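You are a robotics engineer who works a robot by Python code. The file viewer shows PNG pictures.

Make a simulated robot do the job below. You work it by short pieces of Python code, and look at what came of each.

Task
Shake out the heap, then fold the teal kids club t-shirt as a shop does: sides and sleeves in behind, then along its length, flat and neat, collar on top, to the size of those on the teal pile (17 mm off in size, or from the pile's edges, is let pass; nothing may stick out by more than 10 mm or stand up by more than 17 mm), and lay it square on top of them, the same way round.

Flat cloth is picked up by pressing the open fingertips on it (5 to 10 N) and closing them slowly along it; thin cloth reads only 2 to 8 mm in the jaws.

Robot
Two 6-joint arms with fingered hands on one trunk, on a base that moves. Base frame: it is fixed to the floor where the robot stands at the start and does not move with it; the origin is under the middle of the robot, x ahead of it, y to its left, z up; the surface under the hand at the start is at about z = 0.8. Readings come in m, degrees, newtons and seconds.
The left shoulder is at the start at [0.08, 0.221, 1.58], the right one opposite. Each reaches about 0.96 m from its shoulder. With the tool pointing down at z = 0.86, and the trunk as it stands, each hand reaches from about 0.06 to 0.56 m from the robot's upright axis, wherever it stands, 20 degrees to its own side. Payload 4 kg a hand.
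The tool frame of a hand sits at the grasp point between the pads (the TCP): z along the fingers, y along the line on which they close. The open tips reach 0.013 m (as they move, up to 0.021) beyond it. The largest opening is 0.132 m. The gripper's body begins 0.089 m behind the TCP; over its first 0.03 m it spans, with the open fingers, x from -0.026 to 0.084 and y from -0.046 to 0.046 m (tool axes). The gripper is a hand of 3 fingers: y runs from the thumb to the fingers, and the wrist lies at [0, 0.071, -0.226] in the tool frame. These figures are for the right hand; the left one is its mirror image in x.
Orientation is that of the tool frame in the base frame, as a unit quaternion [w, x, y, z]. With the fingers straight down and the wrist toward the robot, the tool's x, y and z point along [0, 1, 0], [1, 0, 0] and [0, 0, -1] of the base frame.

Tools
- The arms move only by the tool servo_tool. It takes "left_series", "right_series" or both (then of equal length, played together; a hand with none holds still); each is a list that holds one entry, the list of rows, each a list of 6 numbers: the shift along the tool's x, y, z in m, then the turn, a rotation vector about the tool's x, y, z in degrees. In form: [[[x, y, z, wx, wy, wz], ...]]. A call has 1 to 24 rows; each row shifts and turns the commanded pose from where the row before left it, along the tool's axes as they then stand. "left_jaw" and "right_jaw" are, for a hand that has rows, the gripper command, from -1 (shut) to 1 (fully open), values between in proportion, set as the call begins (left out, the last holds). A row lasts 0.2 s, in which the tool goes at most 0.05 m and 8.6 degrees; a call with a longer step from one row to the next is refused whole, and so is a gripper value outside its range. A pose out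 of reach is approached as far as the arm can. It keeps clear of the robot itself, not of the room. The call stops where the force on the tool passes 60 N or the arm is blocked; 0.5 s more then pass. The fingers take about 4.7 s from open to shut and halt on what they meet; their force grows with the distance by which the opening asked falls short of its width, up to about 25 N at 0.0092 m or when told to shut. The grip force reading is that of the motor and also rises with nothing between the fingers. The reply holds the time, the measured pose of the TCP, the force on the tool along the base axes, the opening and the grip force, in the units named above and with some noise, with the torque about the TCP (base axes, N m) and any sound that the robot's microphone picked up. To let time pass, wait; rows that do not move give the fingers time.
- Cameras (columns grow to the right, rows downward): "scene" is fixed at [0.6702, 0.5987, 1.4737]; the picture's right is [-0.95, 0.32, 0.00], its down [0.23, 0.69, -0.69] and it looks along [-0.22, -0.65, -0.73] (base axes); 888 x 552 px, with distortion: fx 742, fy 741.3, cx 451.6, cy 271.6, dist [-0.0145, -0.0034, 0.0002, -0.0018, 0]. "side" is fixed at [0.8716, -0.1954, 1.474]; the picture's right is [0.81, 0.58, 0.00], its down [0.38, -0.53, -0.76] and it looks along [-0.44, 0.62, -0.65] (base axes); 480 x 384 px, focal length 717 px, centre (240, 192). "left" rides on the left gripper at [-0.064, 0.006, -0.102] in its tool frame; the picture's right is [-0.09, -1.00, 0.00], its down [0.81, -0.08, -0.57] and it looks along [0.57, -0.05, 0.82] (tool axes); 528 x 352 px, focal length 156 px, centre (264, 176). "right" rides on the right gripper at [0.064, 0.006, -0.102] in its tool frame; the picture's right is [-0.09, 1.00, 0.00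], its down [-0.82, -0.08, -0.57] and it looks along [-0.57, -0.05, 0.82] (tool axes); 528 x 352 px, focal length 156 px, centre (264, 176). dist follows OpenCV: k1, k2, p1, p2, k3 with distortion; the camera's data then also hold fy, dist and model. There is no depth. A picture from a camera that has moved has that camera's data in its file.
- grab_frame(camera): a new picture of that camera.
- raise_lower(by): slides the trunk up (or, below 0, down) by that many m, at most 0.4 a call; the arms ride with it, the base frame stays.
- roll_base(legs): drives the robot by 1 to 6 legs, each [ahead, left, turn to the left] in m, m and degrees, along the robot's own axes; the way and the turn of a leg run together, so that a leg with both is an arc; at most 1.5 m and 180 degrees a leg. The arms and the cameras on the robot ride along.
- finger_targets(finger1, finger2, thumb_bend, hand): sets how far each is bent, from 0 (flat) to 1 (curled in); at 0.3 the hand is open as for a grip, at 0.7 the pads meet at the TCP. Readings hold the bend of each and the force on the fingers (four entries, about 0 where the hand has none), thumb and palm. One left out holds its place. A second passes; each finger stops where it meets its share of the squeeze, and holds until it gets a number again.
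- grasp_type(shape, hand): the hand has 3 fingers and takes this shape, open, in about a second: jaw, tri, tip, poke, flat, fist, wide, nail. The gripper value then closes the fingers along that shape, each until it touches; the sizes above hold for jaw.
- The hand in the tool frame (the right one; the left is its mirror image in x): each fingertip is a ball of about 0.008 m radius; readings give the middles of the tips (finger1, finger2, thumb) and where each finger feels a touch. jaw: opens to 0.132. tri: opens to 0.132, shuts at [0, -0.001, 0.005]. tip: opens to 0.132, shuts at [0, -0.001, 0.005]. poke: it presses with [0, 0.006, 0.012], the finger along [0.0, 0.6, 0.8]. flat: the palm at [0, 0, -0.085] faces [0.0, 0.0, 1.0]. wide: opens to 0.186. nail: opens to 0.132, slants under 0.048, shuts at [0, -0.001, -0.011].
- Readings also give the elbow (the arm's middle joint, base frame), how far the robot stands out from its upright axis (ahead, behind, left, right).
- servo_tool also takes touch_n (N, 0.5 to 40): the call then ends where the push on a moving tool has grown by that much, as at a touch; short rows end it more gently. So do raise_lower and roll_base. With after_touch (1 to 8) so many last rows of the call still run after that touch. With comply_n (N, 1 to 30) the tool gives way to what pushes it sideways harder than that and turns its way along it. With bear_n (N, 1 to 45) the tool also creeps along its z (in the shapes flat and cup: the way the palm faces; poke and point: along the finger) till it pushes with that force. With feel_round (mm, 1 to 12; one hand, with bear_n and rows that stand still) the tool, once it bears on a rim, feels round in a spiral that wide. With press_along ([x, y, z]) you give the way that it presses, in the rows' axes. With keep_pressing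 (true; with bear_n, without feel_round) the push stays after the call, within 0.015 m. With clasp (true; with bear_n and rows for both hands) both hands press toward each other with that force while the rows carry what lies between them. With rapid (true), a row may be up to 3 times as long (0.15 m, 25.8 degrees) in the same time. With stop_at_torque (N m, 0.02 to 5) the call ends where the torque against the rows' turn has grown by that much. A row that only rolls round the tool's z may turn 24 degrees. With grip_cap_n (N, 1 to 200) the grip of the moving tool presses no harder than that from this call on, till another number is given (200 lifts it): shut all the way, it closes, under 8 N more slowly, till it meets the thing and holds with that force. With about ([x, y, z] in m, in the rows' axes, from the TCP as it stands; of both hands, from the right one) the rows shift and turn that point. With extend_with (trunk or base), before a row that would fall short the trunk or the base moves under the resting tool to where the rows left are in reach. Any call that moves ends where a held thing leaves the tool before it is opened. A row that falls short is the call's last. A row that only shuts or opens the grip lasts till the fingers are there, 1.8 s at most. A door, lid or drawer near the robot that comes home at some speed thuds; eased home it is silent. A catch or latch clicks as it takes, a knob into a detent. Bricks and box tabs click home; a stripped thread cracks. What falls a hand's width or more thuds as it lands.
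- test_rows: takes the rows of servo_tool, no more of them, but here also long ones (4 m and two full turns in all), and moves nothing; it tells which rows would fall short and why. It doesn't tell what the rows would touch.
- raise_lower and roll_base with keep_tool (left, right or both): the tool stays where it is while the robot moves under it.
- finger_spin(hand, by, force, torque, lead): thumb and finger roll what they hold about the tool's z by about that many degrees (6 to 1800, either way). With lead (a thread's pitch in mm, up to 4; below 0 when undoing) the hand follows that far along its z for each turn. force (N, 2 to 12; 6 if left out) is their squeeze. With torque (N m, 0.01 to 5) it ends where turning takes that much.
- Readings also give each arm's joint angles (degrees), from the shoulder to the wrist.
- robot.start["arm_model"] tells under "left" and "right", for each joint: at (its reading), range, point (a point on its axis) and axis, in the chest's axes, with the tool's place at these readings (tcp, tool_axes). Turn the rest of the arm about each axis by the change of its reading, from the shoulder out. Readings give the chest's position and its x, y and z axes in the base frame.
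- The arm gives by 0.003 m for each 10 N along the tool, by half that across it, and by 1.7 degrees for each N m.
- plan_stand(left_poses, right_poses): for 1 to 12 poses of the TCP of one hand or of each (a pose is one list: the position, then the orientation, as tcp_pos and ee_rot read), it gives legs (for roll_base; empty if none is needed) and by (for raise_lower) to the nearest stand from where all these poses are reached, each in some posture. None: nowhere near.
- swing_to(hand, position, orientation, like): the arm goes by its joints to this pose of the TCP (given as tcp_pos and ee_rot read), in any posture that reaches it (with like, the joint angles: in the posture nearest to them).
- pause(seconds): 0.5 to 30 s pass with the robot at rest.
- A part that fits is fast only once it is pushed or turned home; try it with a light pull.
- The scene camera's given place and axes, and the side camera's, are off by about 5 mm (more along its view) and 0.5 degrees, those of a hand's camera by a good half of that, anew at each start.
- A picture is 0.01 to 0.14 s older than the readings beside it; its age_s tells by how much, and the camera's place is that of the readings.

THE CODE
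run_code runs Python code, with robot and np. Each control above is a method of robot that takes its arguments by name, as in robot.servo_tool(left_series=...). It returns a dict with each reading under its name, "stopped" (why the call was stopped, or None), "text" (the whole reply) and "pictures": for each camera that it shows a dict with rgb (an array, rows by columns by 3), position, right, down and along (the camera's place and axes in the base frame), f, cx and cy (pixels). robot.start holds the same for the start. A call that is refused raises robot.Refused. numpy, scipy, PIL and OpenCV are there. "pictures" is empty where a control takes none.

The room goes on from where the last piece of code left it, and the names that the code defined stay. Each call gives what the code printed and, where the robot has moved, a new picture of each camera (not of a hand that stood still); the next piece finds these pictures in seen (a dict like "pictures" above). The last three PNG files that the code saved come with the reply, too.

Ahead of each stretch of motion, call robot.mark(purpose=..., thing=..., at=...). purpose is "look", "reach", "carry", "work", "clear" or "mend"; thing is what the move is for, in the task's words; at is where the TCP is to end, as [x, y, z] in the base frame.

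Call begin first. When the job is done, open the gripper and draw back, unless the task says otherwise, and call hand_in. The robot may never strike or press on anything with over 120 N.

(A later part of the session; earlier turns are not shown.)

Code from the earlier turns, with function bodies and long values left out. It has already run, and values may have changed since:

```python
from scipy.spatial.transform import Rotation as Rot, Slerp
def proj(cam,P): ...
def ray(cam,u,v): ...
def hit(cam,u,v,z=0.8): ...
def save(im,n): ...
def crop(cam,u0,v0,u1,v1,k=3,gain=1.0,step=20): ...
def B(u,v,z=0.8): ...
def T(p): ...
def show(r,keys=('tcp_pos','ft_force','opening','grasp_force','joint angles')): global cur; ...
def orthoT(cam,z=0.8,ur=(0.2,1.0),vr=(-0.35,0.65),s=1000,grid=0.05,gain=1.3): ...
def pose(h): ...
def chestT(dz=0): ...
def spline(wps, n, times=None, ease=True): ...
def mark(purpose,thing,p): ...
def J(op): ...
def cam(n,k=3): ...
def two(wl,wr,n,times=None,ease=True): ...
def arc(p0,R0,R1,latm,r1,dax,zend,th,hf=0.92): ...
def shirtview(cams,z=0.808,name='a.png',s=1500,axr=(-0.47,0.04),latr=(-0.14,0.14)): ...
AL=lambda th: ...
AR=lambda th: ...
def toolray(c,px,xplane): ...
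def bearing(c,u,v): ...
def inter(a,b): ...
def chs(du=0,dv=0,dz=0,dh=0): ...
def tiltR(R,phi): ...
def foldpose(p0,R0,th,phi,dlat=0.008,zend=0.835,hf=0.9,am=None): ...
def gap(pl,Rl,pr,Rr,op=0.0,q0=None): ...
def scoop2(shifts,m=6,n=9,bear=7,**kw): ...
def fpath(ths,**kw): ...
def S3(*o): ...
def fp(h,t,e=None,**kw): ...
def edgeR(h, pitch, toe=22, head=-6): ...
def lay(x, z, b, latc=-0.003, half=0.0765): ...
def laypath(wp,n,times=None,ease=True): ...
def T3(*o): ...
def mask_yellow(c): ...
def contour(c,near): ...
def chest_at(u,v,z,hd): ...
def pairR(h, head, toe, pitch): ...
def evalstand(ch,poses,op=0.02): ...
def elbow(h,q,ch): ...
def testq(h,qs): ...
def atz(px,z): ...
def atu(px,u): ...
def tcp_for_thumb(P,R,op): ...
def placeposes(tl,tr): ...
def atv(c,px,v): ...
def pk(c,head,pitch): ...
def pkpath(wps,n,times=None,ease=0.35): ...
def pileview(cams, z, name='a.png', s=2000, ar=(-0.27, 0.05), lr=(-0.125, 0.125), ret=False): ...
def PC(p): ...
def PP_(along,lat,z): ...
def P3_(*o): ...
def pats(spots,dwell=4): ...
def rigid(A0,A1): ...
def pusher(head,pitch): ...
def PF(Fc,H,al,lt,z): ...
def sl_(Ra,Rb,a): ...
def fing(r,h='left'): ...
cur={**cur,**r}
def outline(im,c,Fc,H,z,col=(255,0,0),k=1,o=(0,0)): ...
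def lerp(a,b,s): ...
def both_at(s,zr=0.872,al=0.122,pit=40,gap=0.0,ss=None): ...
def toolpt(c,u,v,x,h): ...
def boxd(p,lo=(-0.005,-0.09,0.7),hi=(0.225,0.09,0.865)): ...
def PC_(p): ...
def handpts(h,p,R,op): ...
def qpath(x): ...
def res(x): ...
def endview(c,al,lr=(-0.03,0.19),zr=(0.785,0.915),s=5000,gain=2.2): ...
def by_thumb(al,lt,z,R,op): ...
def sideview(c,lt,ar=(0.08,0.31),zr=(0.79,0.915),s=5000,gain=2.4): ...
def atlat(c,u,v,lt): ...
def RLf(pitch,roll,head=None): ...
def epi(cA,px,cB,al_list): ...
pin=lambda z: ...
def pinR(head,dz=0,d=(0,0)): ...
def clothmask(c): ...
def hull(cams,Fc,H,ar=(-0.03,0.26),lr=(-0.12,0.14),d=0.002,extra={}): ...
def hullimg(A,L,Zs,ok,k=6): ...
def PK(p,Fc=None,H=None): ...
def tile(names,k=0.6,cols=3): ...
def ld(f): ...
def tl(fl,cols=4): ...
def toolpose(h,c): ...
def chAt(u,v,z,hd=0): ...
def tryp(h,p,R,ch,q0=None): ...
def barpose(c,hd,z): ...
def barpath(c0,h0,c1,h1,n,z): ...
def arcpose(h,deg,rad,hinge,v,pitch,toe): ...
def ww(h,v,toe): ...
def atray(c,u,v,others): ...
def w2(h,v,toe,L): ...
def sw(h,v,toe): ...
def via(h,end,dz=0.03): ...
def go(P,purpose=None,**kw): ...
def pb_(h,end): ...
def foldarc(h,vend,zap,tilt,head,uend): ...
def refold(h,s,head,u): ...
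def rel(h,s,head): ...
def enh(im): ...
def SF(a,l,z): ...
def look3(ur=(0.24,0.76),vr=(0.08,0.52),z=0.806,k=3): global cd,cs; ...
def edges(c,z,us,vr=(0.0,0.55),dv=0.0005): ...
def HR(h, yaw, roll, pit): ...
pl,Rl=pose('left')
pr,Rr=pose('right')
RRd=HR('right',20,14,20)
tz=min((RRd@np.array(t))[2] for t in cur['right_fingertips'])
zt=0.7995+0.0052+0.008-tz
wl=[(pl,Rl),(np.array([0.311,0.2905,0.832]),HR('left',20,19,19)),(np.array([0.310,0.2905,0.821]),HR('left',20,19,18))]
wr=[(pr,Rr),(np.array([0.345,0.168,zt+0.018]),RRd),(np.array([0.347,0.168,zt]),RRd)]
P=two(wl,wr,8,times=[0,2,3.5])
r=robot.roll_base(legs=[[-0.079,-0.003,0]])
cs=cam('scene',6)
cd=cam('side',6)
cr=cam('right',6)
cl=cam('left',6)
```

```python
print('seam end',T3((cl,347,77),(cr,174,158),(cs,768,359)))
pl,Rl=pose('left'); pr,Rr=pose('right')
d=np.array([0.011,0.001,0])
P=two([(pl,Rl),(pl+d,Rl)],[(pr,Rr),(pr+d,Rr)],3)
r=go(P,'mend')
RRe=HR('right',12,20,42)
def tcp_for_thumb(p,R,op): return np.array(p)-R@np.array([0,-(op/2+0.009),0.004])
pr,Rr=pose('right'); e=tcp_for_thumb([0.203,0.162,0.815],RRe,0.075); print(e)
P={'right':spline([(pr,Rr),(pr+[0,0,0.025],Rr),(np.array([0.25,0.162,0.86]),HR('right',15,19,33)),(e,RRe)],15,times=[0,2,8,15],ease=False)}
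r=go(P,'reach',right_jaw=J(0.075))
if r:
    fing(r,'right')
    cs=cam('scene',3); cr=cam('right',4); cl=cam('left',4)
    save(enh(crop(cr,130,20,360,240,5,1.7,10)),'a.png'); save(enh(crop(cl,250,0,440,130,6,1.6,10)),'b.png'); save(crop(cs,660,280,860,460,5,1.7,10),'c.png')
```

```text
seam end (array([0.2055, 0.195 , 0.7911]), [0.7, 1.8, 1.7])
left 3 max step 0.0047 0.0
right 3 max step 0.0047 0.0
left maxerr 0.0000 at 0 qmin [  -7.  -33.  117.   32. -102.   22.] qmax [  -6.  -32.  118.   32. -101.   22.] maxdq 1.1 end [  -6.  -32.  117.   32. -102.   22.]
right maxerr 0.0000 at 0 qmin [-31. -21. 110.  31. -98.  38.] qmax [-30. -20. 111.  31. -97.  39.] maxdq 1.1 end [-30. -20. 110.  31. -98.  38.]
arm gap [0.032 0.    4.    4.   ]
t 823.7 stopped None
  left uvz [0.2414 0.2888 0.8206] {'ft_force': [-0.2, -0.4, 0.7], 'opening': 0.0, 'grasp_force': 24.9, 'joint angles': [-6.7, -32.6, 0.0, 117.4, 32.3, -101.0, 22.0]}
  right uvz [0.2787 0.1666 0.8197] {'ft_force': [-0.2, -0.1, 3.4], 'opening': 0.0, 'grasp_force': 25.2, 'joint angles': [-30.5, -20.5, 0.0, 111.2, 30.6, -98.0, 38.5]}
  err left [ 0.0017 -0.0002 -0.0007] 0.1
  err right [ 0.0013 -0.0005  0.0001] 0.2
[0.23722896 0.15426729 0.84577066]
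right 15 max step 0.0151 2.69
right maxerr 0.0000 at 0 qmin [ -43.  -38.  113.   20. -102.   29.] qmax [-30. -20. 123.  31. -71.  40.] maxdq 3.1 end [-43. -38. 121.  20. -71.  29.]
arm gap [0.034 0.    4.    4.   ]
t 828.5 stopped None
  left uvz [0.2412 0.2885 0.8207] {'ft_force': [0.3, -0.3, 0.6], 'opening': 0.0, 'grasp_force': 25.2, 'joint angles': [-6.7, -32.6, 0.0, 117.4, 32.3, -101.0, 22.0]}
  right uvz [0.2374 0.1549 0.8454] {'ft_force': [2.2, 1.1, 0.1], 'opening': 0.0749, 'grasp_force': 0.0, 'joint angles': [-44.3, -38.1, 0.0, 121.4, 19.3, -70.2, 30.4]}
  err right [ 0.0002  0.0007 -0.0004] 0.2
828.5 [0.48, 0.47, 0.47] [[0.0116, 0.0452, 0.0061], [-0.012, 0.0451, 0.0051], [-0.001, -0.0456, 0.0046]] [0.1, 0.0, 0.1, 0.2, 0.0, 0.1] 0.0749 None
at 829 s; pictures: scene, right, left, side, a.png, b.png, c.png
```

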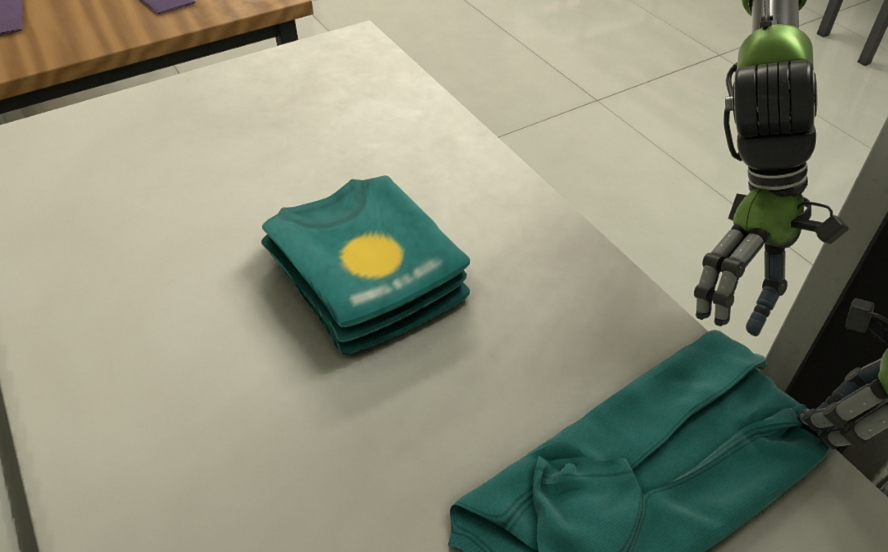

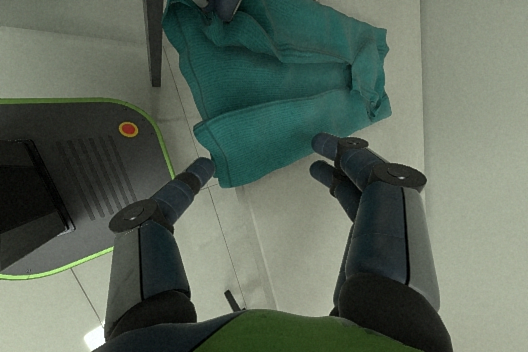

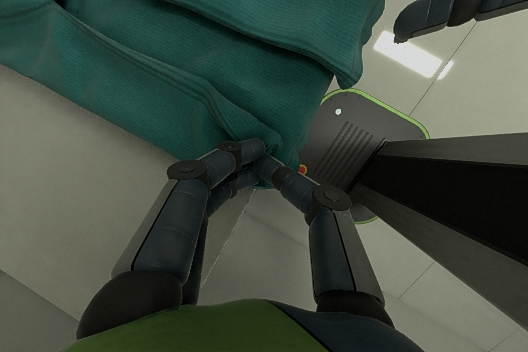

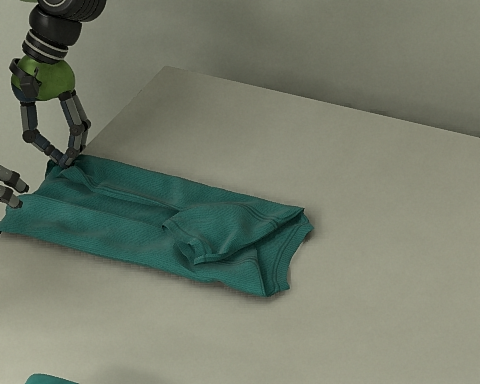

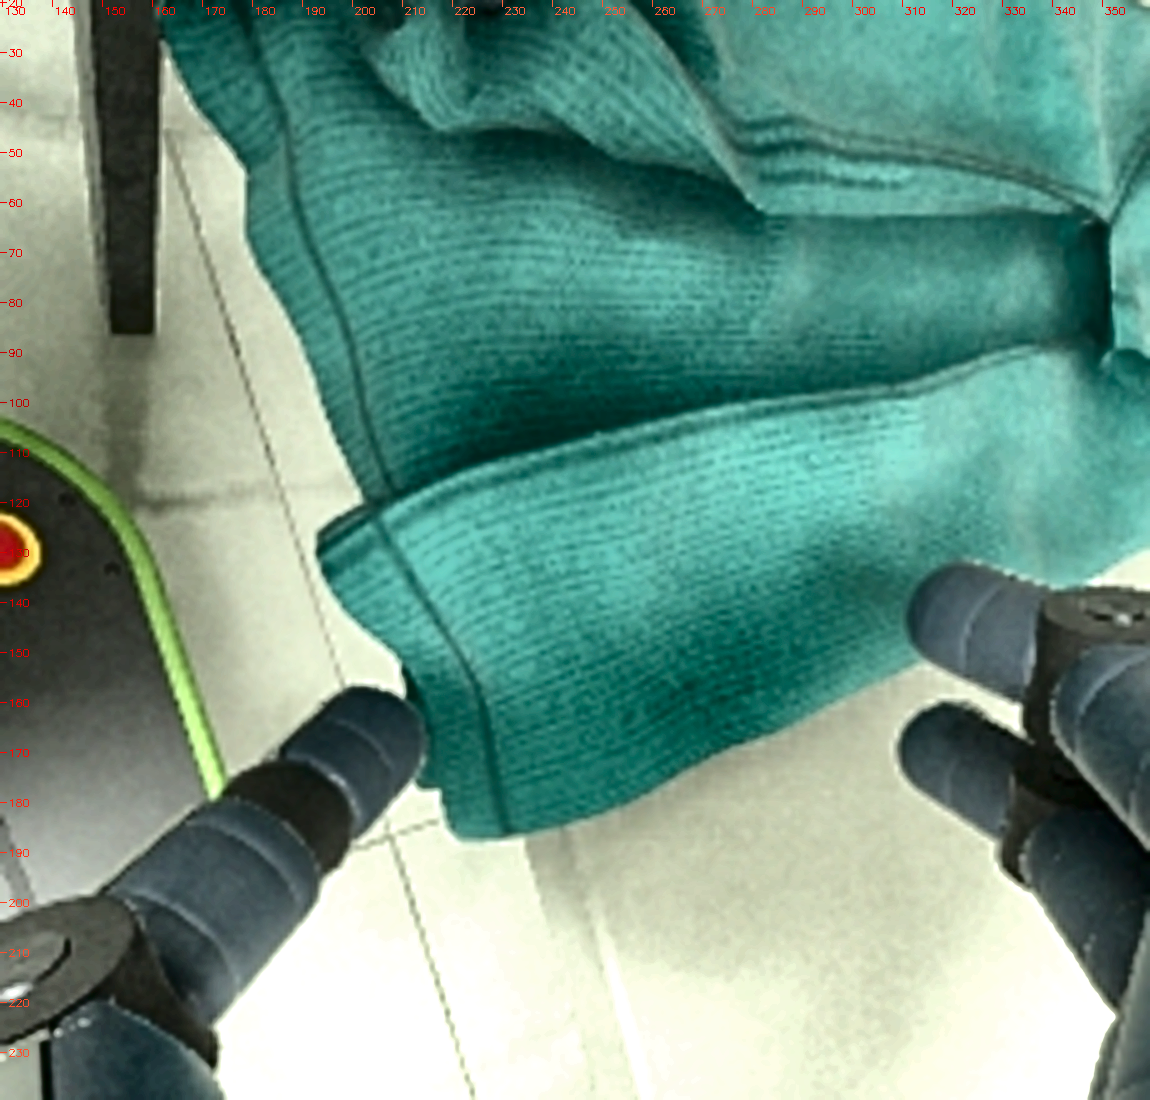

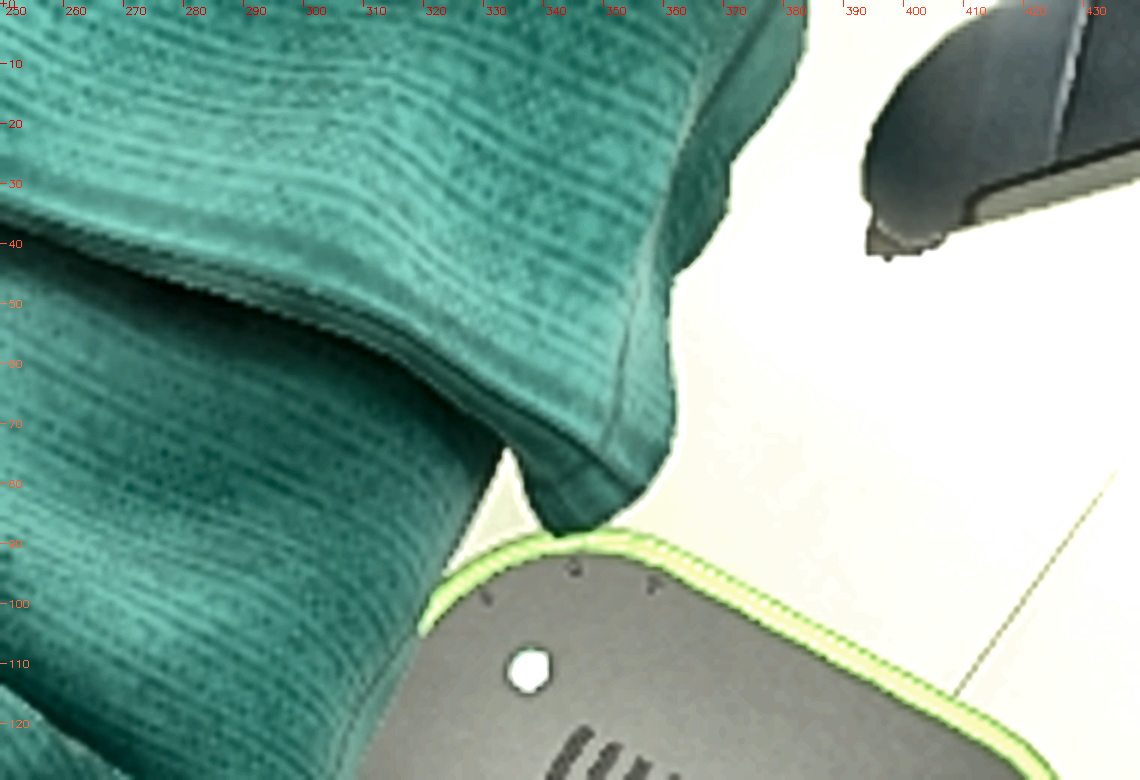

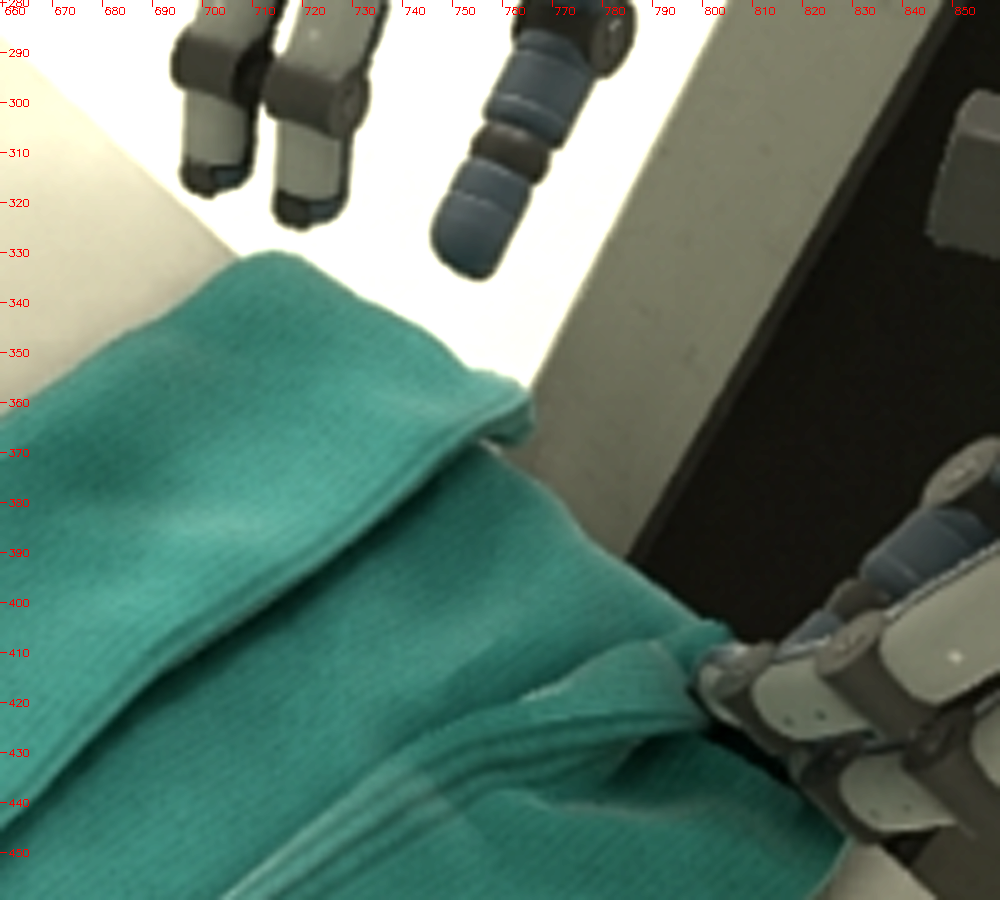

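```python
print('seam end',T3((cr,193.5,131),(cl,357,81)),'stitch',T3((cr,205,122),(cl,349.5,74)))
print('kink',T3((cr,209.5,153),(cl,361,45)))
print('low',T3((cr,211,168),(cl,371,33)))
def hitu(c,x,y,u):
    d=T(ray(c,x,y)); p=T(c['position']); return (p+d*(u-p[0])/d[0]).round(4)
for px in [(202,120),(190,88),(178,62),(162,28),(213,177),(220,186),(231,186)]:
    print(px,[hitu(cr,*px,u) for u in (0.215,0.223,0.231)])
print(T(cr['position']))
# epipolar check of the body's hem edge in the left picture
for px in [(202,120),(190,88),(178,62)]:
    print([proj(cl,B(*hitu(cr,*px,u))).round(0) for u in (0.215,0.223,0.231)])
```

```text
seam end (array([0.2094, 0.195 , 0.7936]), [1.6, 1.7]) stitch (array([0.2182, 0.199 , 0.805 ]), [1.4, 1.5])
kink (array([0.2195, 0.1726, 0.7919]), [0.5, 0.6])
low (array([0.2178, 0.1585, 0.7861]), [0.2, 0.3])
(202, 120) [array([0.215 , 0.1988, 0.8122]), array([0.223 , 0.2048, 0.7855]), array([0.231 , 0.2108, 0.7588])]
(190, 88) [array([0.215 , 0.2256, 0.8054]), array([0.223 , 0.237 , 0.7773]), array([0.231 , 0.2484, 0.7492])]
(178, 62) [array([0.215 , 0.2509, 0.7933]), array([0.223 , 0.2674, 0.7627]), array([0.231 , 0.284 , 0.7321])]
(162, 28) [array([0.215 , 0.288 , 0.7747]), array([0.223 , 0.312 , 0.7404]), array([0.231 , 0.3361, 0.7061])]
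(213, 177) [array([0.215 , 0.1502, 0.7949]), array([0.223 , 0.1465, 0.7646]), array([0.231 , 0.1427, 0.7344])]
(220, 186) [array([0.215 , 0.1424, 0.8085]), array([0.223 , 0.1371, 0.7811]), array([0.231 , 0.1317, 0.7536])]
(231, 186) [array([0.215 , 0.145 , 0.8355]), array([0.223 , 0.1401, 0.8135]), array([0.231 , 0.1353, 0.7914])]
[0.17540181 0.16900911 0.94450489]
[array([357.,  69.]), array([331.,  88.]), array([314.,  99.])]
[array([332., 109.]), array([310., 124.]), array([295., 133.])]
[array([312., 140.]), array([293., 152.]), array([280., 160.])]
at 829 s; pictures: none, as the robot has not moved
```

```python
def thumbpath(h,L,op,n,times=None,ease=False):
    W=[pose(h)]+[(tcp_for_thumb(p,R,op),R) for p,R in L]
    return spline(W,n,times,ease)
R52=HR('right',12,20,52); R46=HR('right',12,20,46); vt=0.164
L=[([0.199,vt,0.785],HR('right',12,20,50)),([0.205,vt,0.766],R52),([0.221,vt,0.764],R52),([0.228,vt,0.773],R52),([0.2285,vt,0.792],HR('right',12,20,49)),([0.2285,vt,0.804],R46)]
P={'right':thumbpath('right',L,0.075,15,times=[0,3,5,7,9,12,14])}
for p,R in P['right']: print((p+R@[0,-0.0456,0.0046]).round(3),(p+R@[-0.012,0.045,0.005]).round(3),end=' ; ')
r=go(P,'reach')
if r:
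    fing(r,'right'); print(r.get('right_touch'))
    cs=cam('scene',3); cr=cam('right',4); cl=cam('left',4)
    save(enh(crop(cr,130,40,360,240,5,1.7,10)),'a.png'); save(enh(crop(cl,250,0,440,130,6,1.6,10)),'b.png'); save(crop(cs,660,280,860,460,5,1.7,10),'c.png')
```

```text
[0.201 0.163 0.806] [0.272 0.14  0.858] ; [0.199 0.164 0.797] [0.268 0.141 0.852] ; [0.2   0.164 0.787] [0.266 0.141 0.846] ; [0.201 0.164 0.777] [0.266 0.141 0.837] ; [0.205 0.164 0.768] [0.269 0.141 0.829] ; [0.21  0.164 0.765] [0.274 0.141 0.827] ; [0.219 0.164 0.764] [0.282 0.141 0.826] ; [0.224 0.164 0.765] [0.288 0.141 0.826] ; [0.228 0.164 0.77 ] [0.291 0.141 0.831] ; [0.229 0.164 0.775] [0.293 0.141 0.836] ; [0.229 0.164 0.781] [0.294 0.141 0.841] ; [0.229 0.164 0.787] [0.295 0.141 0.846] ; [0.23  0.164 0.793] [0.297 0.141 0.851] ; [0.23  0.164 0.799] [0.298 0.141 0.855] ; [0.23  0.164 0.804] [0.299 0.141 0.859] ; right 15 max step 0.0095 2.44
right maxerr 0.0000 at 0 qmin [-56. -39. 110.  10. -67.  26.] qmax [-41. -36. 120.  18. -50.  40.] maxdq 5.2 end [-41. -36. 118.  18. -67.  26.]
arm gap [ 0.059 14.     4.     4.   ]
t 831.9 stopped None
  left uvz [0.2412 0.2886 0.8206] {'ft_force': [0.0, -0.7, 0.9], 'opening': 0.0, 'grasp_force': 25.3, 'joint angles': [-6.7, -32.6, 0.0, 117.4, 32.3, -101.0, 22.0]}
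  right uvz [0.2604 0.156  0.837 ] {'ft_force': [2.1, 0.6, 0.2], 'opening': 0.0749, 'grasp_force': 0.1, 'joint angles': [-41.9, -36.5, 0.0, 118.2, 17.7, -66.2, 26.7]}
  err right [-0.0001 -0.0001 -0.    ] 0.3
831.9 [0.48, 0.47, 0.47] [[0.0116, 0.0452, 0.0061], [-0.012, 0.0451, 0.0051], [-0.001, -0.0456, 0.0046]] [0.0, 0.0, 0.0, 0.1, 0.0, 0.1] 0.0749 None
None
at 832 s; pictures: scene, right, side, a.png, b.png, c.png
```

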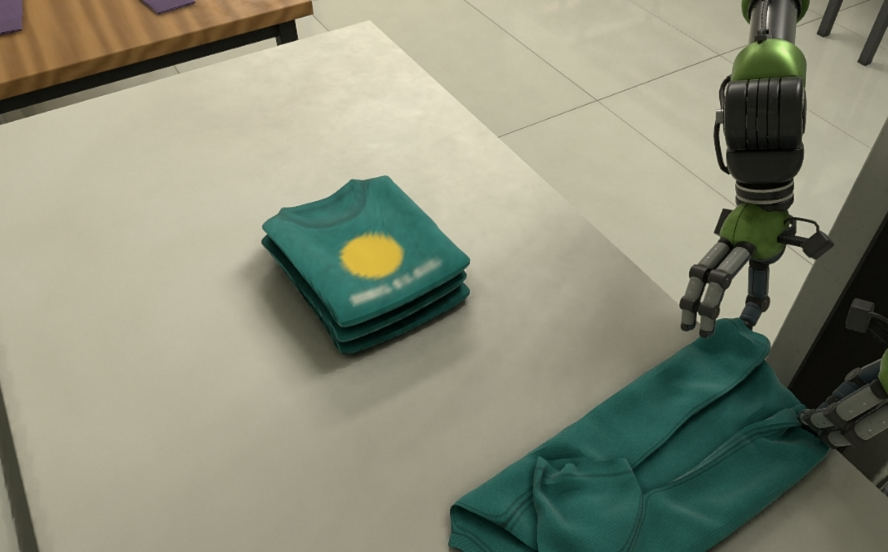

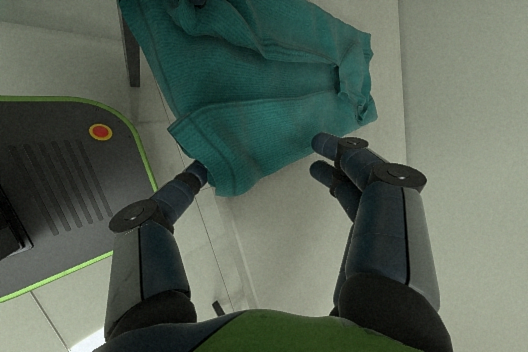

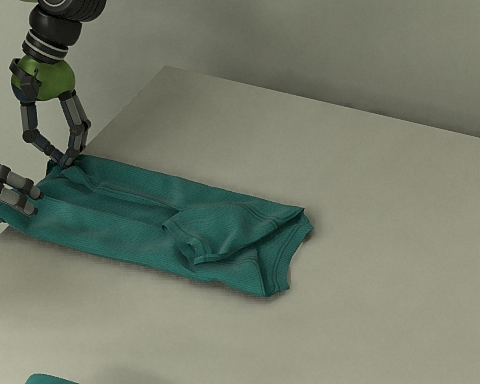

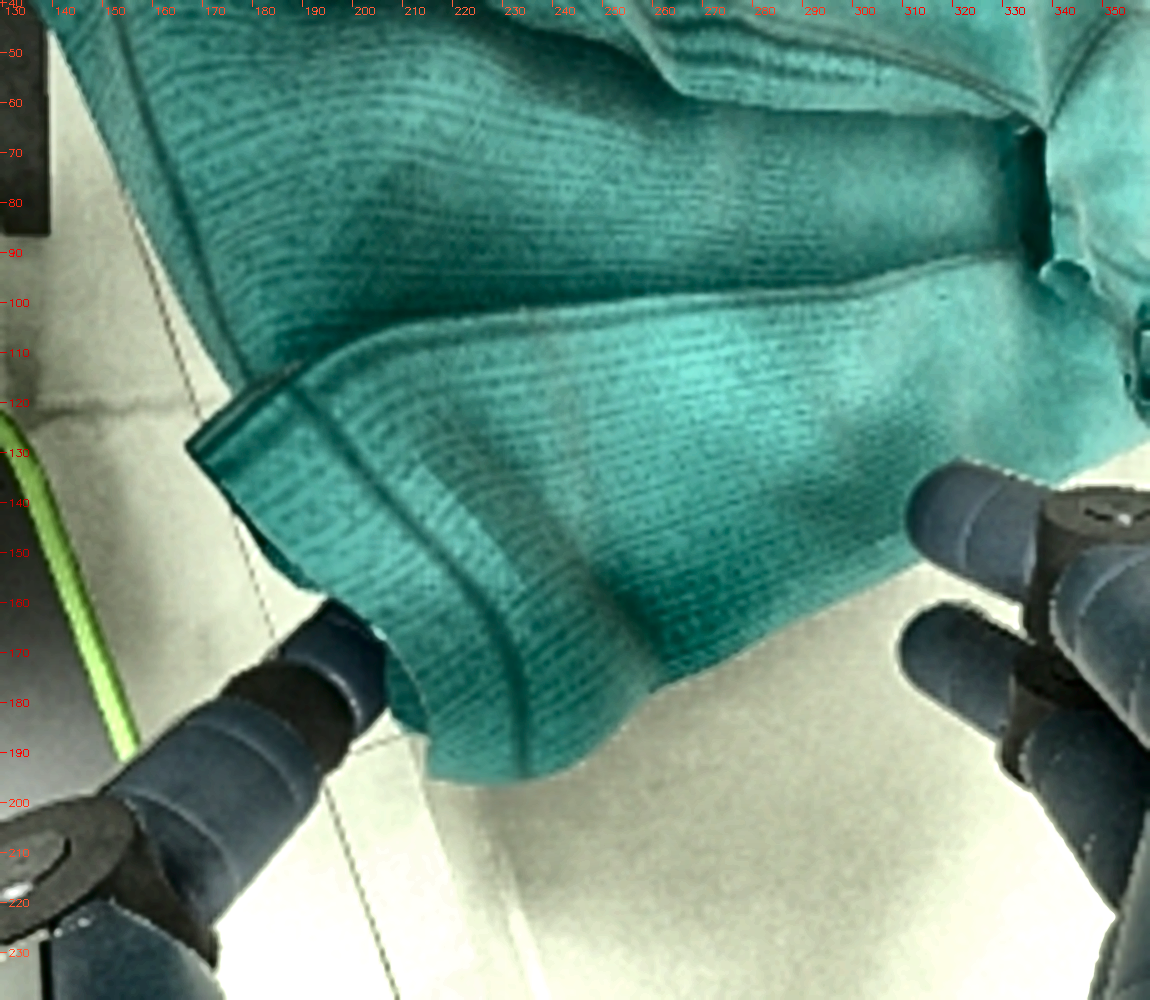

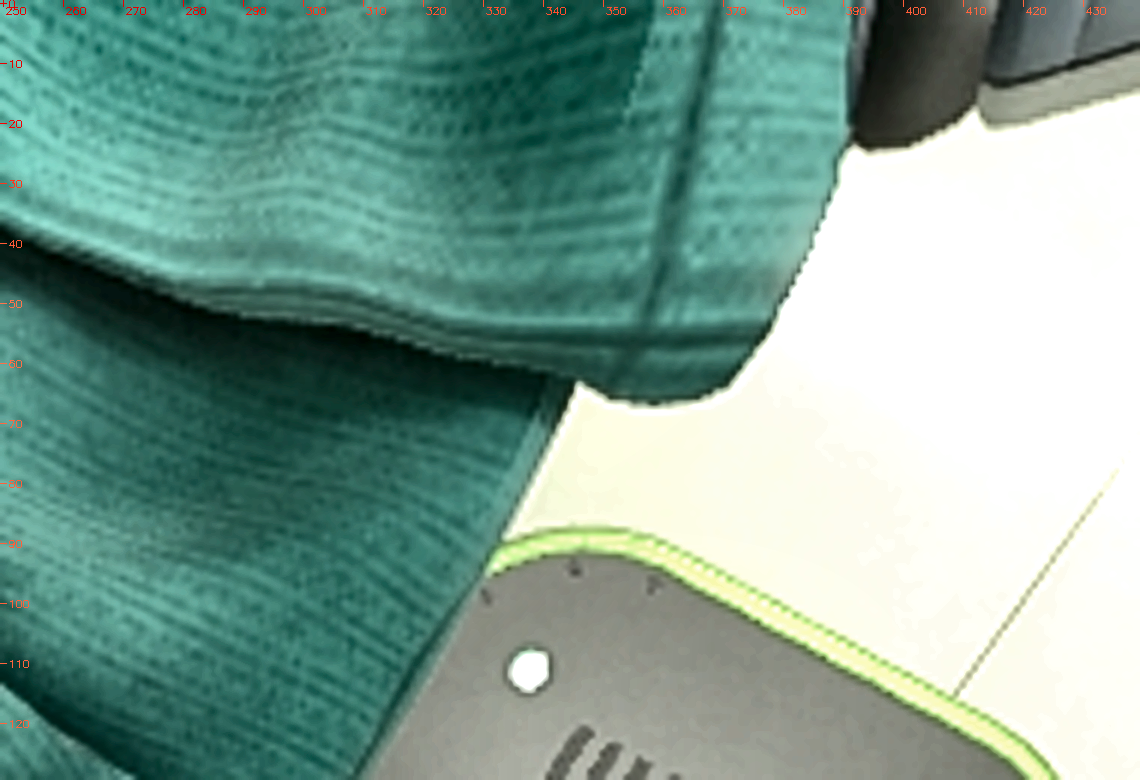

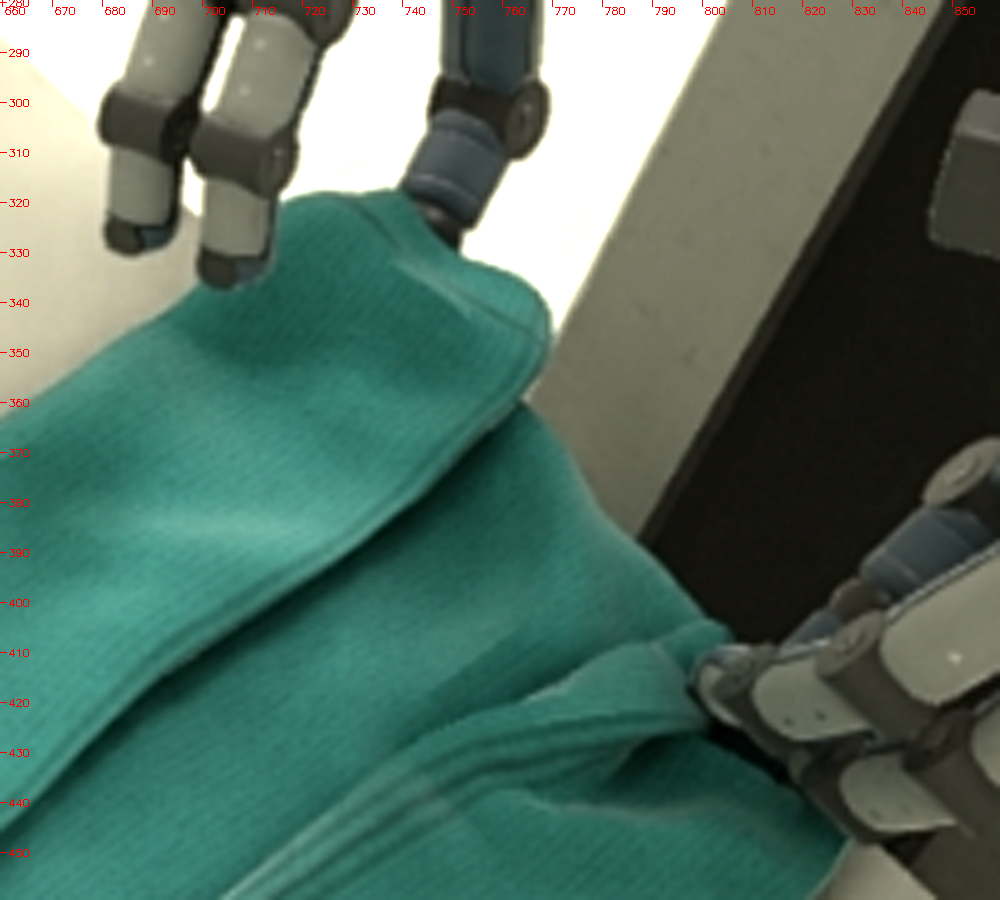

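```python
def closepath(h,th0,th1,R0,R1,op0,n=16):
    sl=Slerp([0,1],Rot.from_matrix([R0,R1])); out=[]
    for i in range(1,n+1):
        op=max(-0.004,op0-0.0056*i); s=min(1,i/(n-3)); R=sl(s).as_matrix()
        out.append((tcp_for_thumb(np.array(th0)+(np.array(th1)-th0)*s,R,op),R))
    return out
P={'right':closepath('right',np.array([0.2285,vt,0.804]),[0.2255,vt,0.806],R46,R52,0.075)}
r=go(P,None,right_jaw=-1)
if r:
    fing(r,'right'); print(r.get('right_touch'))
    cs=cam('scene',3); cr=cam('right',4); cl=cam('left',4)
    save(enh(crop(cr,160,60,370,240,5,1.7,10)),'a.png'); save(enh(crop(cl,250,0,440,130,6,1.6,10)),'b.png'); save(crop(cs,660,280,860,460,5,1.7,10),'c.png')
```

```text
right 16 max step 0.003 0.46
right maxerr 0.0000 at 0 qmin [-60. -39. 113.   8. -66.  27.] qmax [-42. -36. 118.  18. -51.  45.] maxdq 1.9 end [-60. -39. 113.   8. -51.  45.]
arm gap [0.061 0.    4.    4.   ]
t 835.3 stopped None
  left uvz [0.2412 0.2885 0.8206] {'ft_force': [-0.2, -0.6, 0.5], 'opening': 0.0, 'grasp_force': 25.3, 'joint angles': [-6.7, -32.6, 0.0, 117.4, 32.3, -101.0, 22.0]}
  right uvz [0.2284 0.161  0.8139] {'ft_force': [3.4, 0.8, 2.7], 'opening': 0.0, 'grasp_force': 24.6, 'joint angles': [-61.2, -39.1, 0.0, 113.3, 7.3, -50.8, 46.5]}
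  err right [ 0.001  -0.0004  0.0005] 0.3
835.3 [0.7, 0.69, 0.7] [[0.0121, 0.0066, 0.0066], [-0.0117, 0.008, 0.0068], [-0.0009, -0.0086, 0.0053]] [0.0, 0.0, 0.0, 0.1, 0.1, 0.0] 0.0 None
None
at 835 s; pictures: scene, right, side, a.png, b.png, c.png
```

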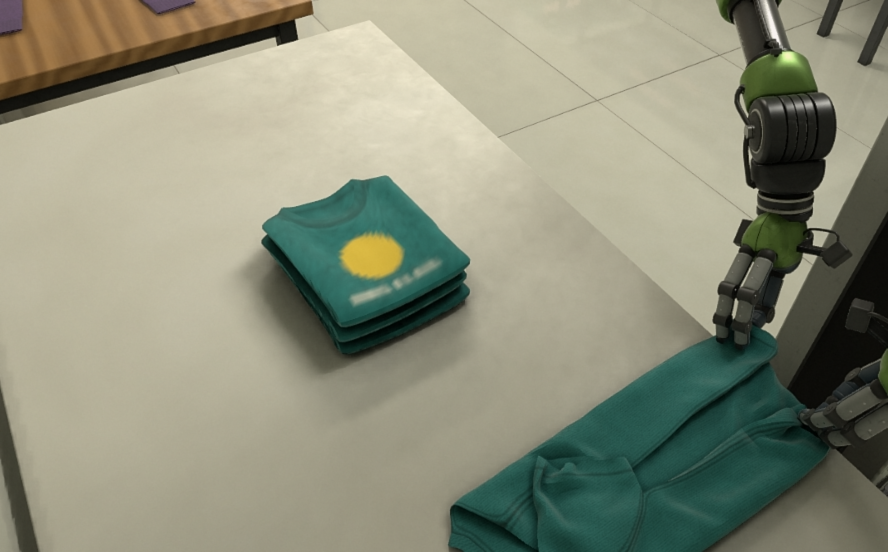

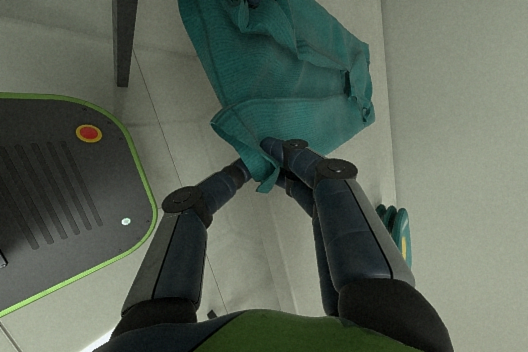

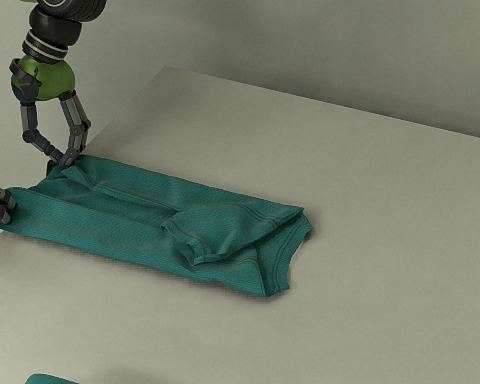

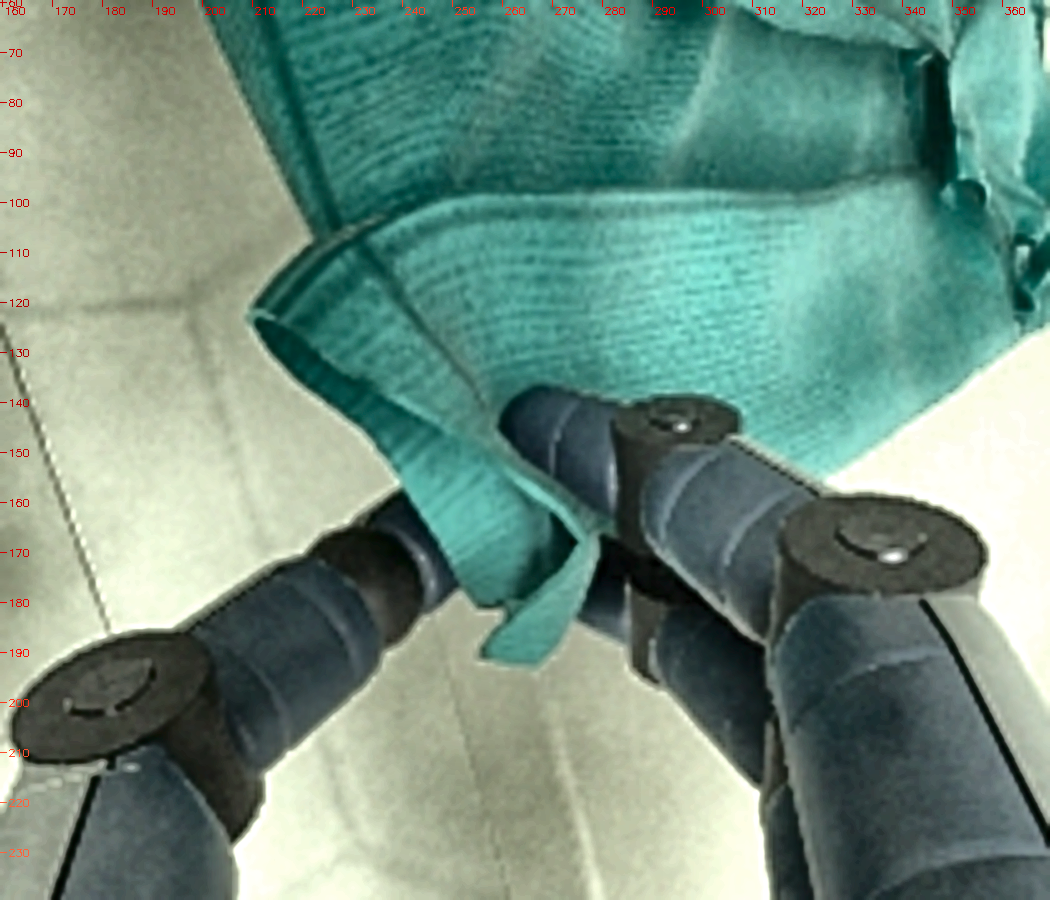

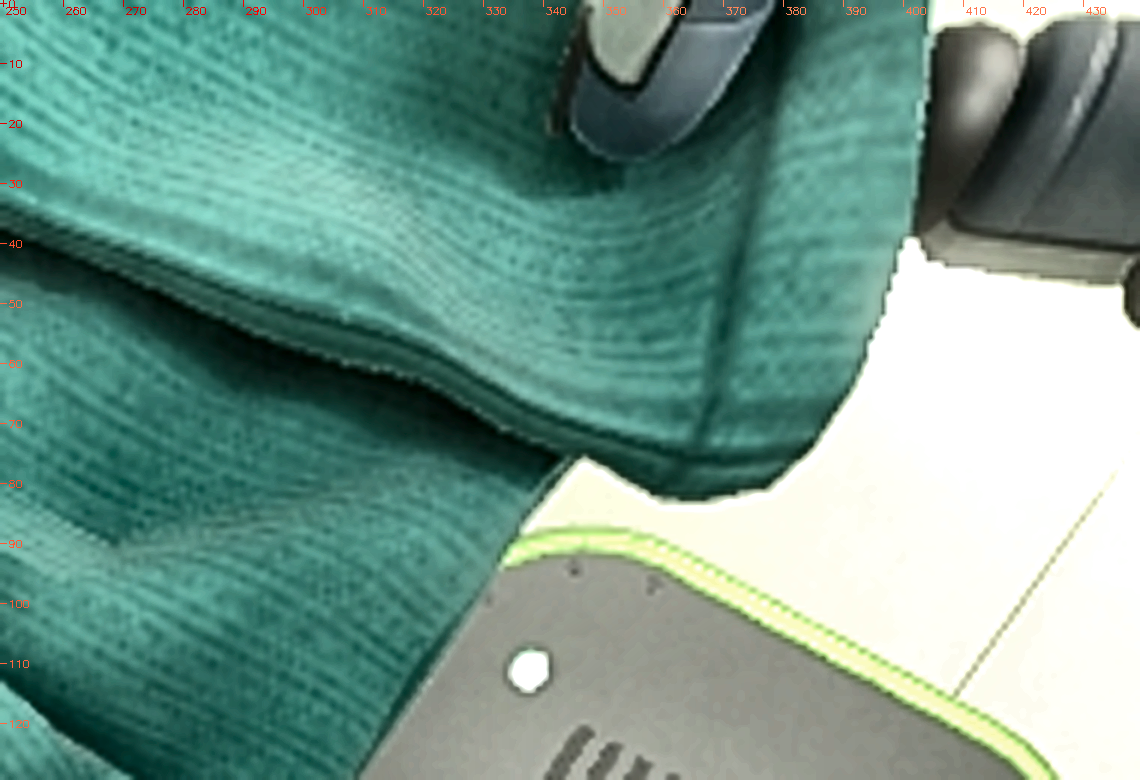

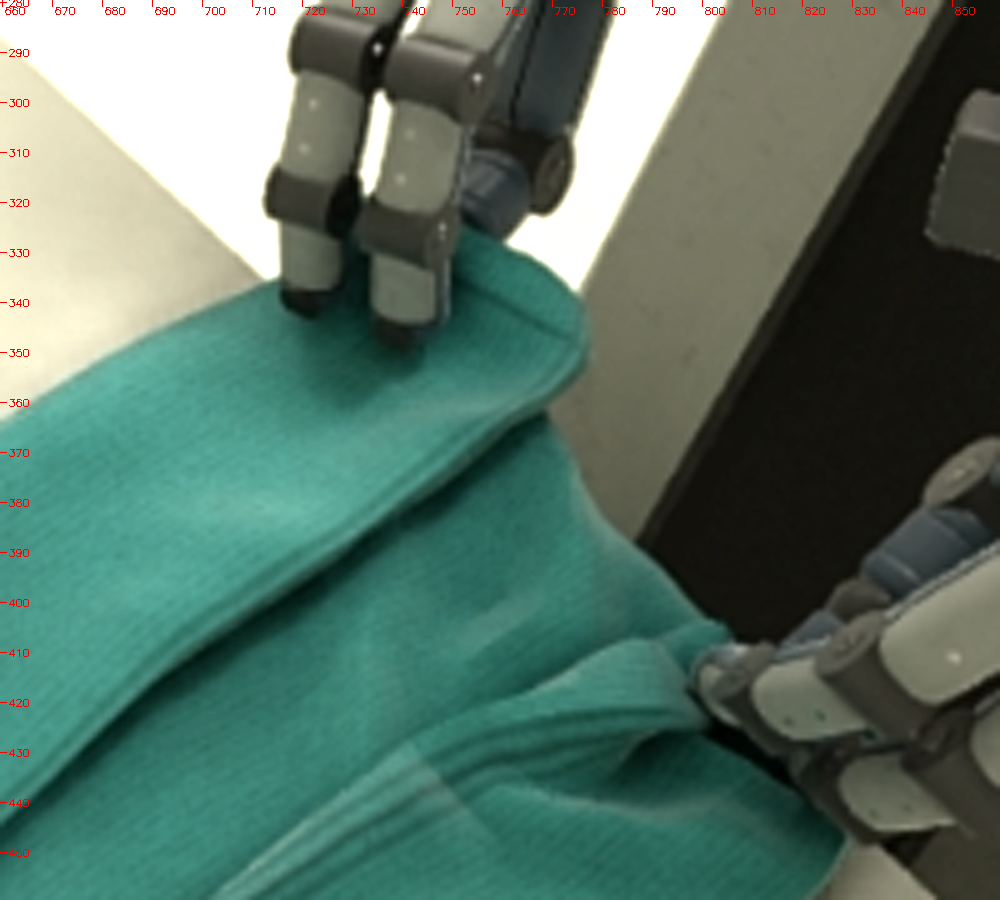

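```python
RLe=HR('left',12,20,42)
pl,Rl=pose('left'); e=tcp_for_thumb([0.195,0.288,0.818],RLe,0.075); print(e)
P={'left':spline([(pl,Rl),(pl+[0,0,0.006],Rl),(pl+[0,0.002,0.03],Rl),(np.array([0.232,0.296,0.862]),HR('left',15,20,33)),(e,RLe)],15,times=[0,2,5,10,15],ease=False)}
r=go(P,'reach',left_jaw=J(0.075))
if r:
    fing(r,'left')
    cs=cam('scene',3); cr=cam('right',4); cl=cam('left',4)
    save(enh(crop(cl,200,0,400,220,5,1.7,10)),'a.png'); save(enh(crop(cr,150,0,330,130,6,1.6,10)),'b.png'); save(crop(cs,690,300,888,480,5,1.7,10),'c.png')
```

```text
[0.22755233 0.30110581 0.84877066]
left 15 max step 0.0098 3.38
left maxerr 0.0000 at 5 qmin [ -15.  -47.  117.   23. -106.   10.] qmax [ -5. -32. 127.  33. -72.  24.] maxdq 4.2 end [-15. -47. 125.  23. -72.  10.]
arm gap [ 0.066 14.     4.     4.   ]
t 838.9 stopped None
  left uvz [0.2269 0.3013 0.849 ] {'ft_force': [0.7, -0.1, 0.1], 'opening': 0.0747, 'grasp_force': 0.0, 'joint angles': [-17.4, -48.2, 0.0, 125.2, 22.7, -70.3, 12.1]}
  right uvz [0.2274 0.1613 0.8142] {'ft_force': [3.3, 0.5, 2.1], 'opening': 0.0, 'grasp_force': 25.2, 'joint angles': [-61.4, -39.2, 0.0, 113.4, 7.2, -50.9, 46.8]}
  err left [-0.0007  0.0002  0.0002] 0.1
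838.9 [0.47, 0.47, 0.48] [[-0.0118, 0.0445, 0.005], [0.0126, 0.0454, 0.0048], [0.0005, -0.047, 0.004]] [0.0, 0.1, 0.1, 0.0, 0.0, 0.1] 0.0747 None
at 839 s; pictures: scene, left, side, a.png, b.png, c.png
```

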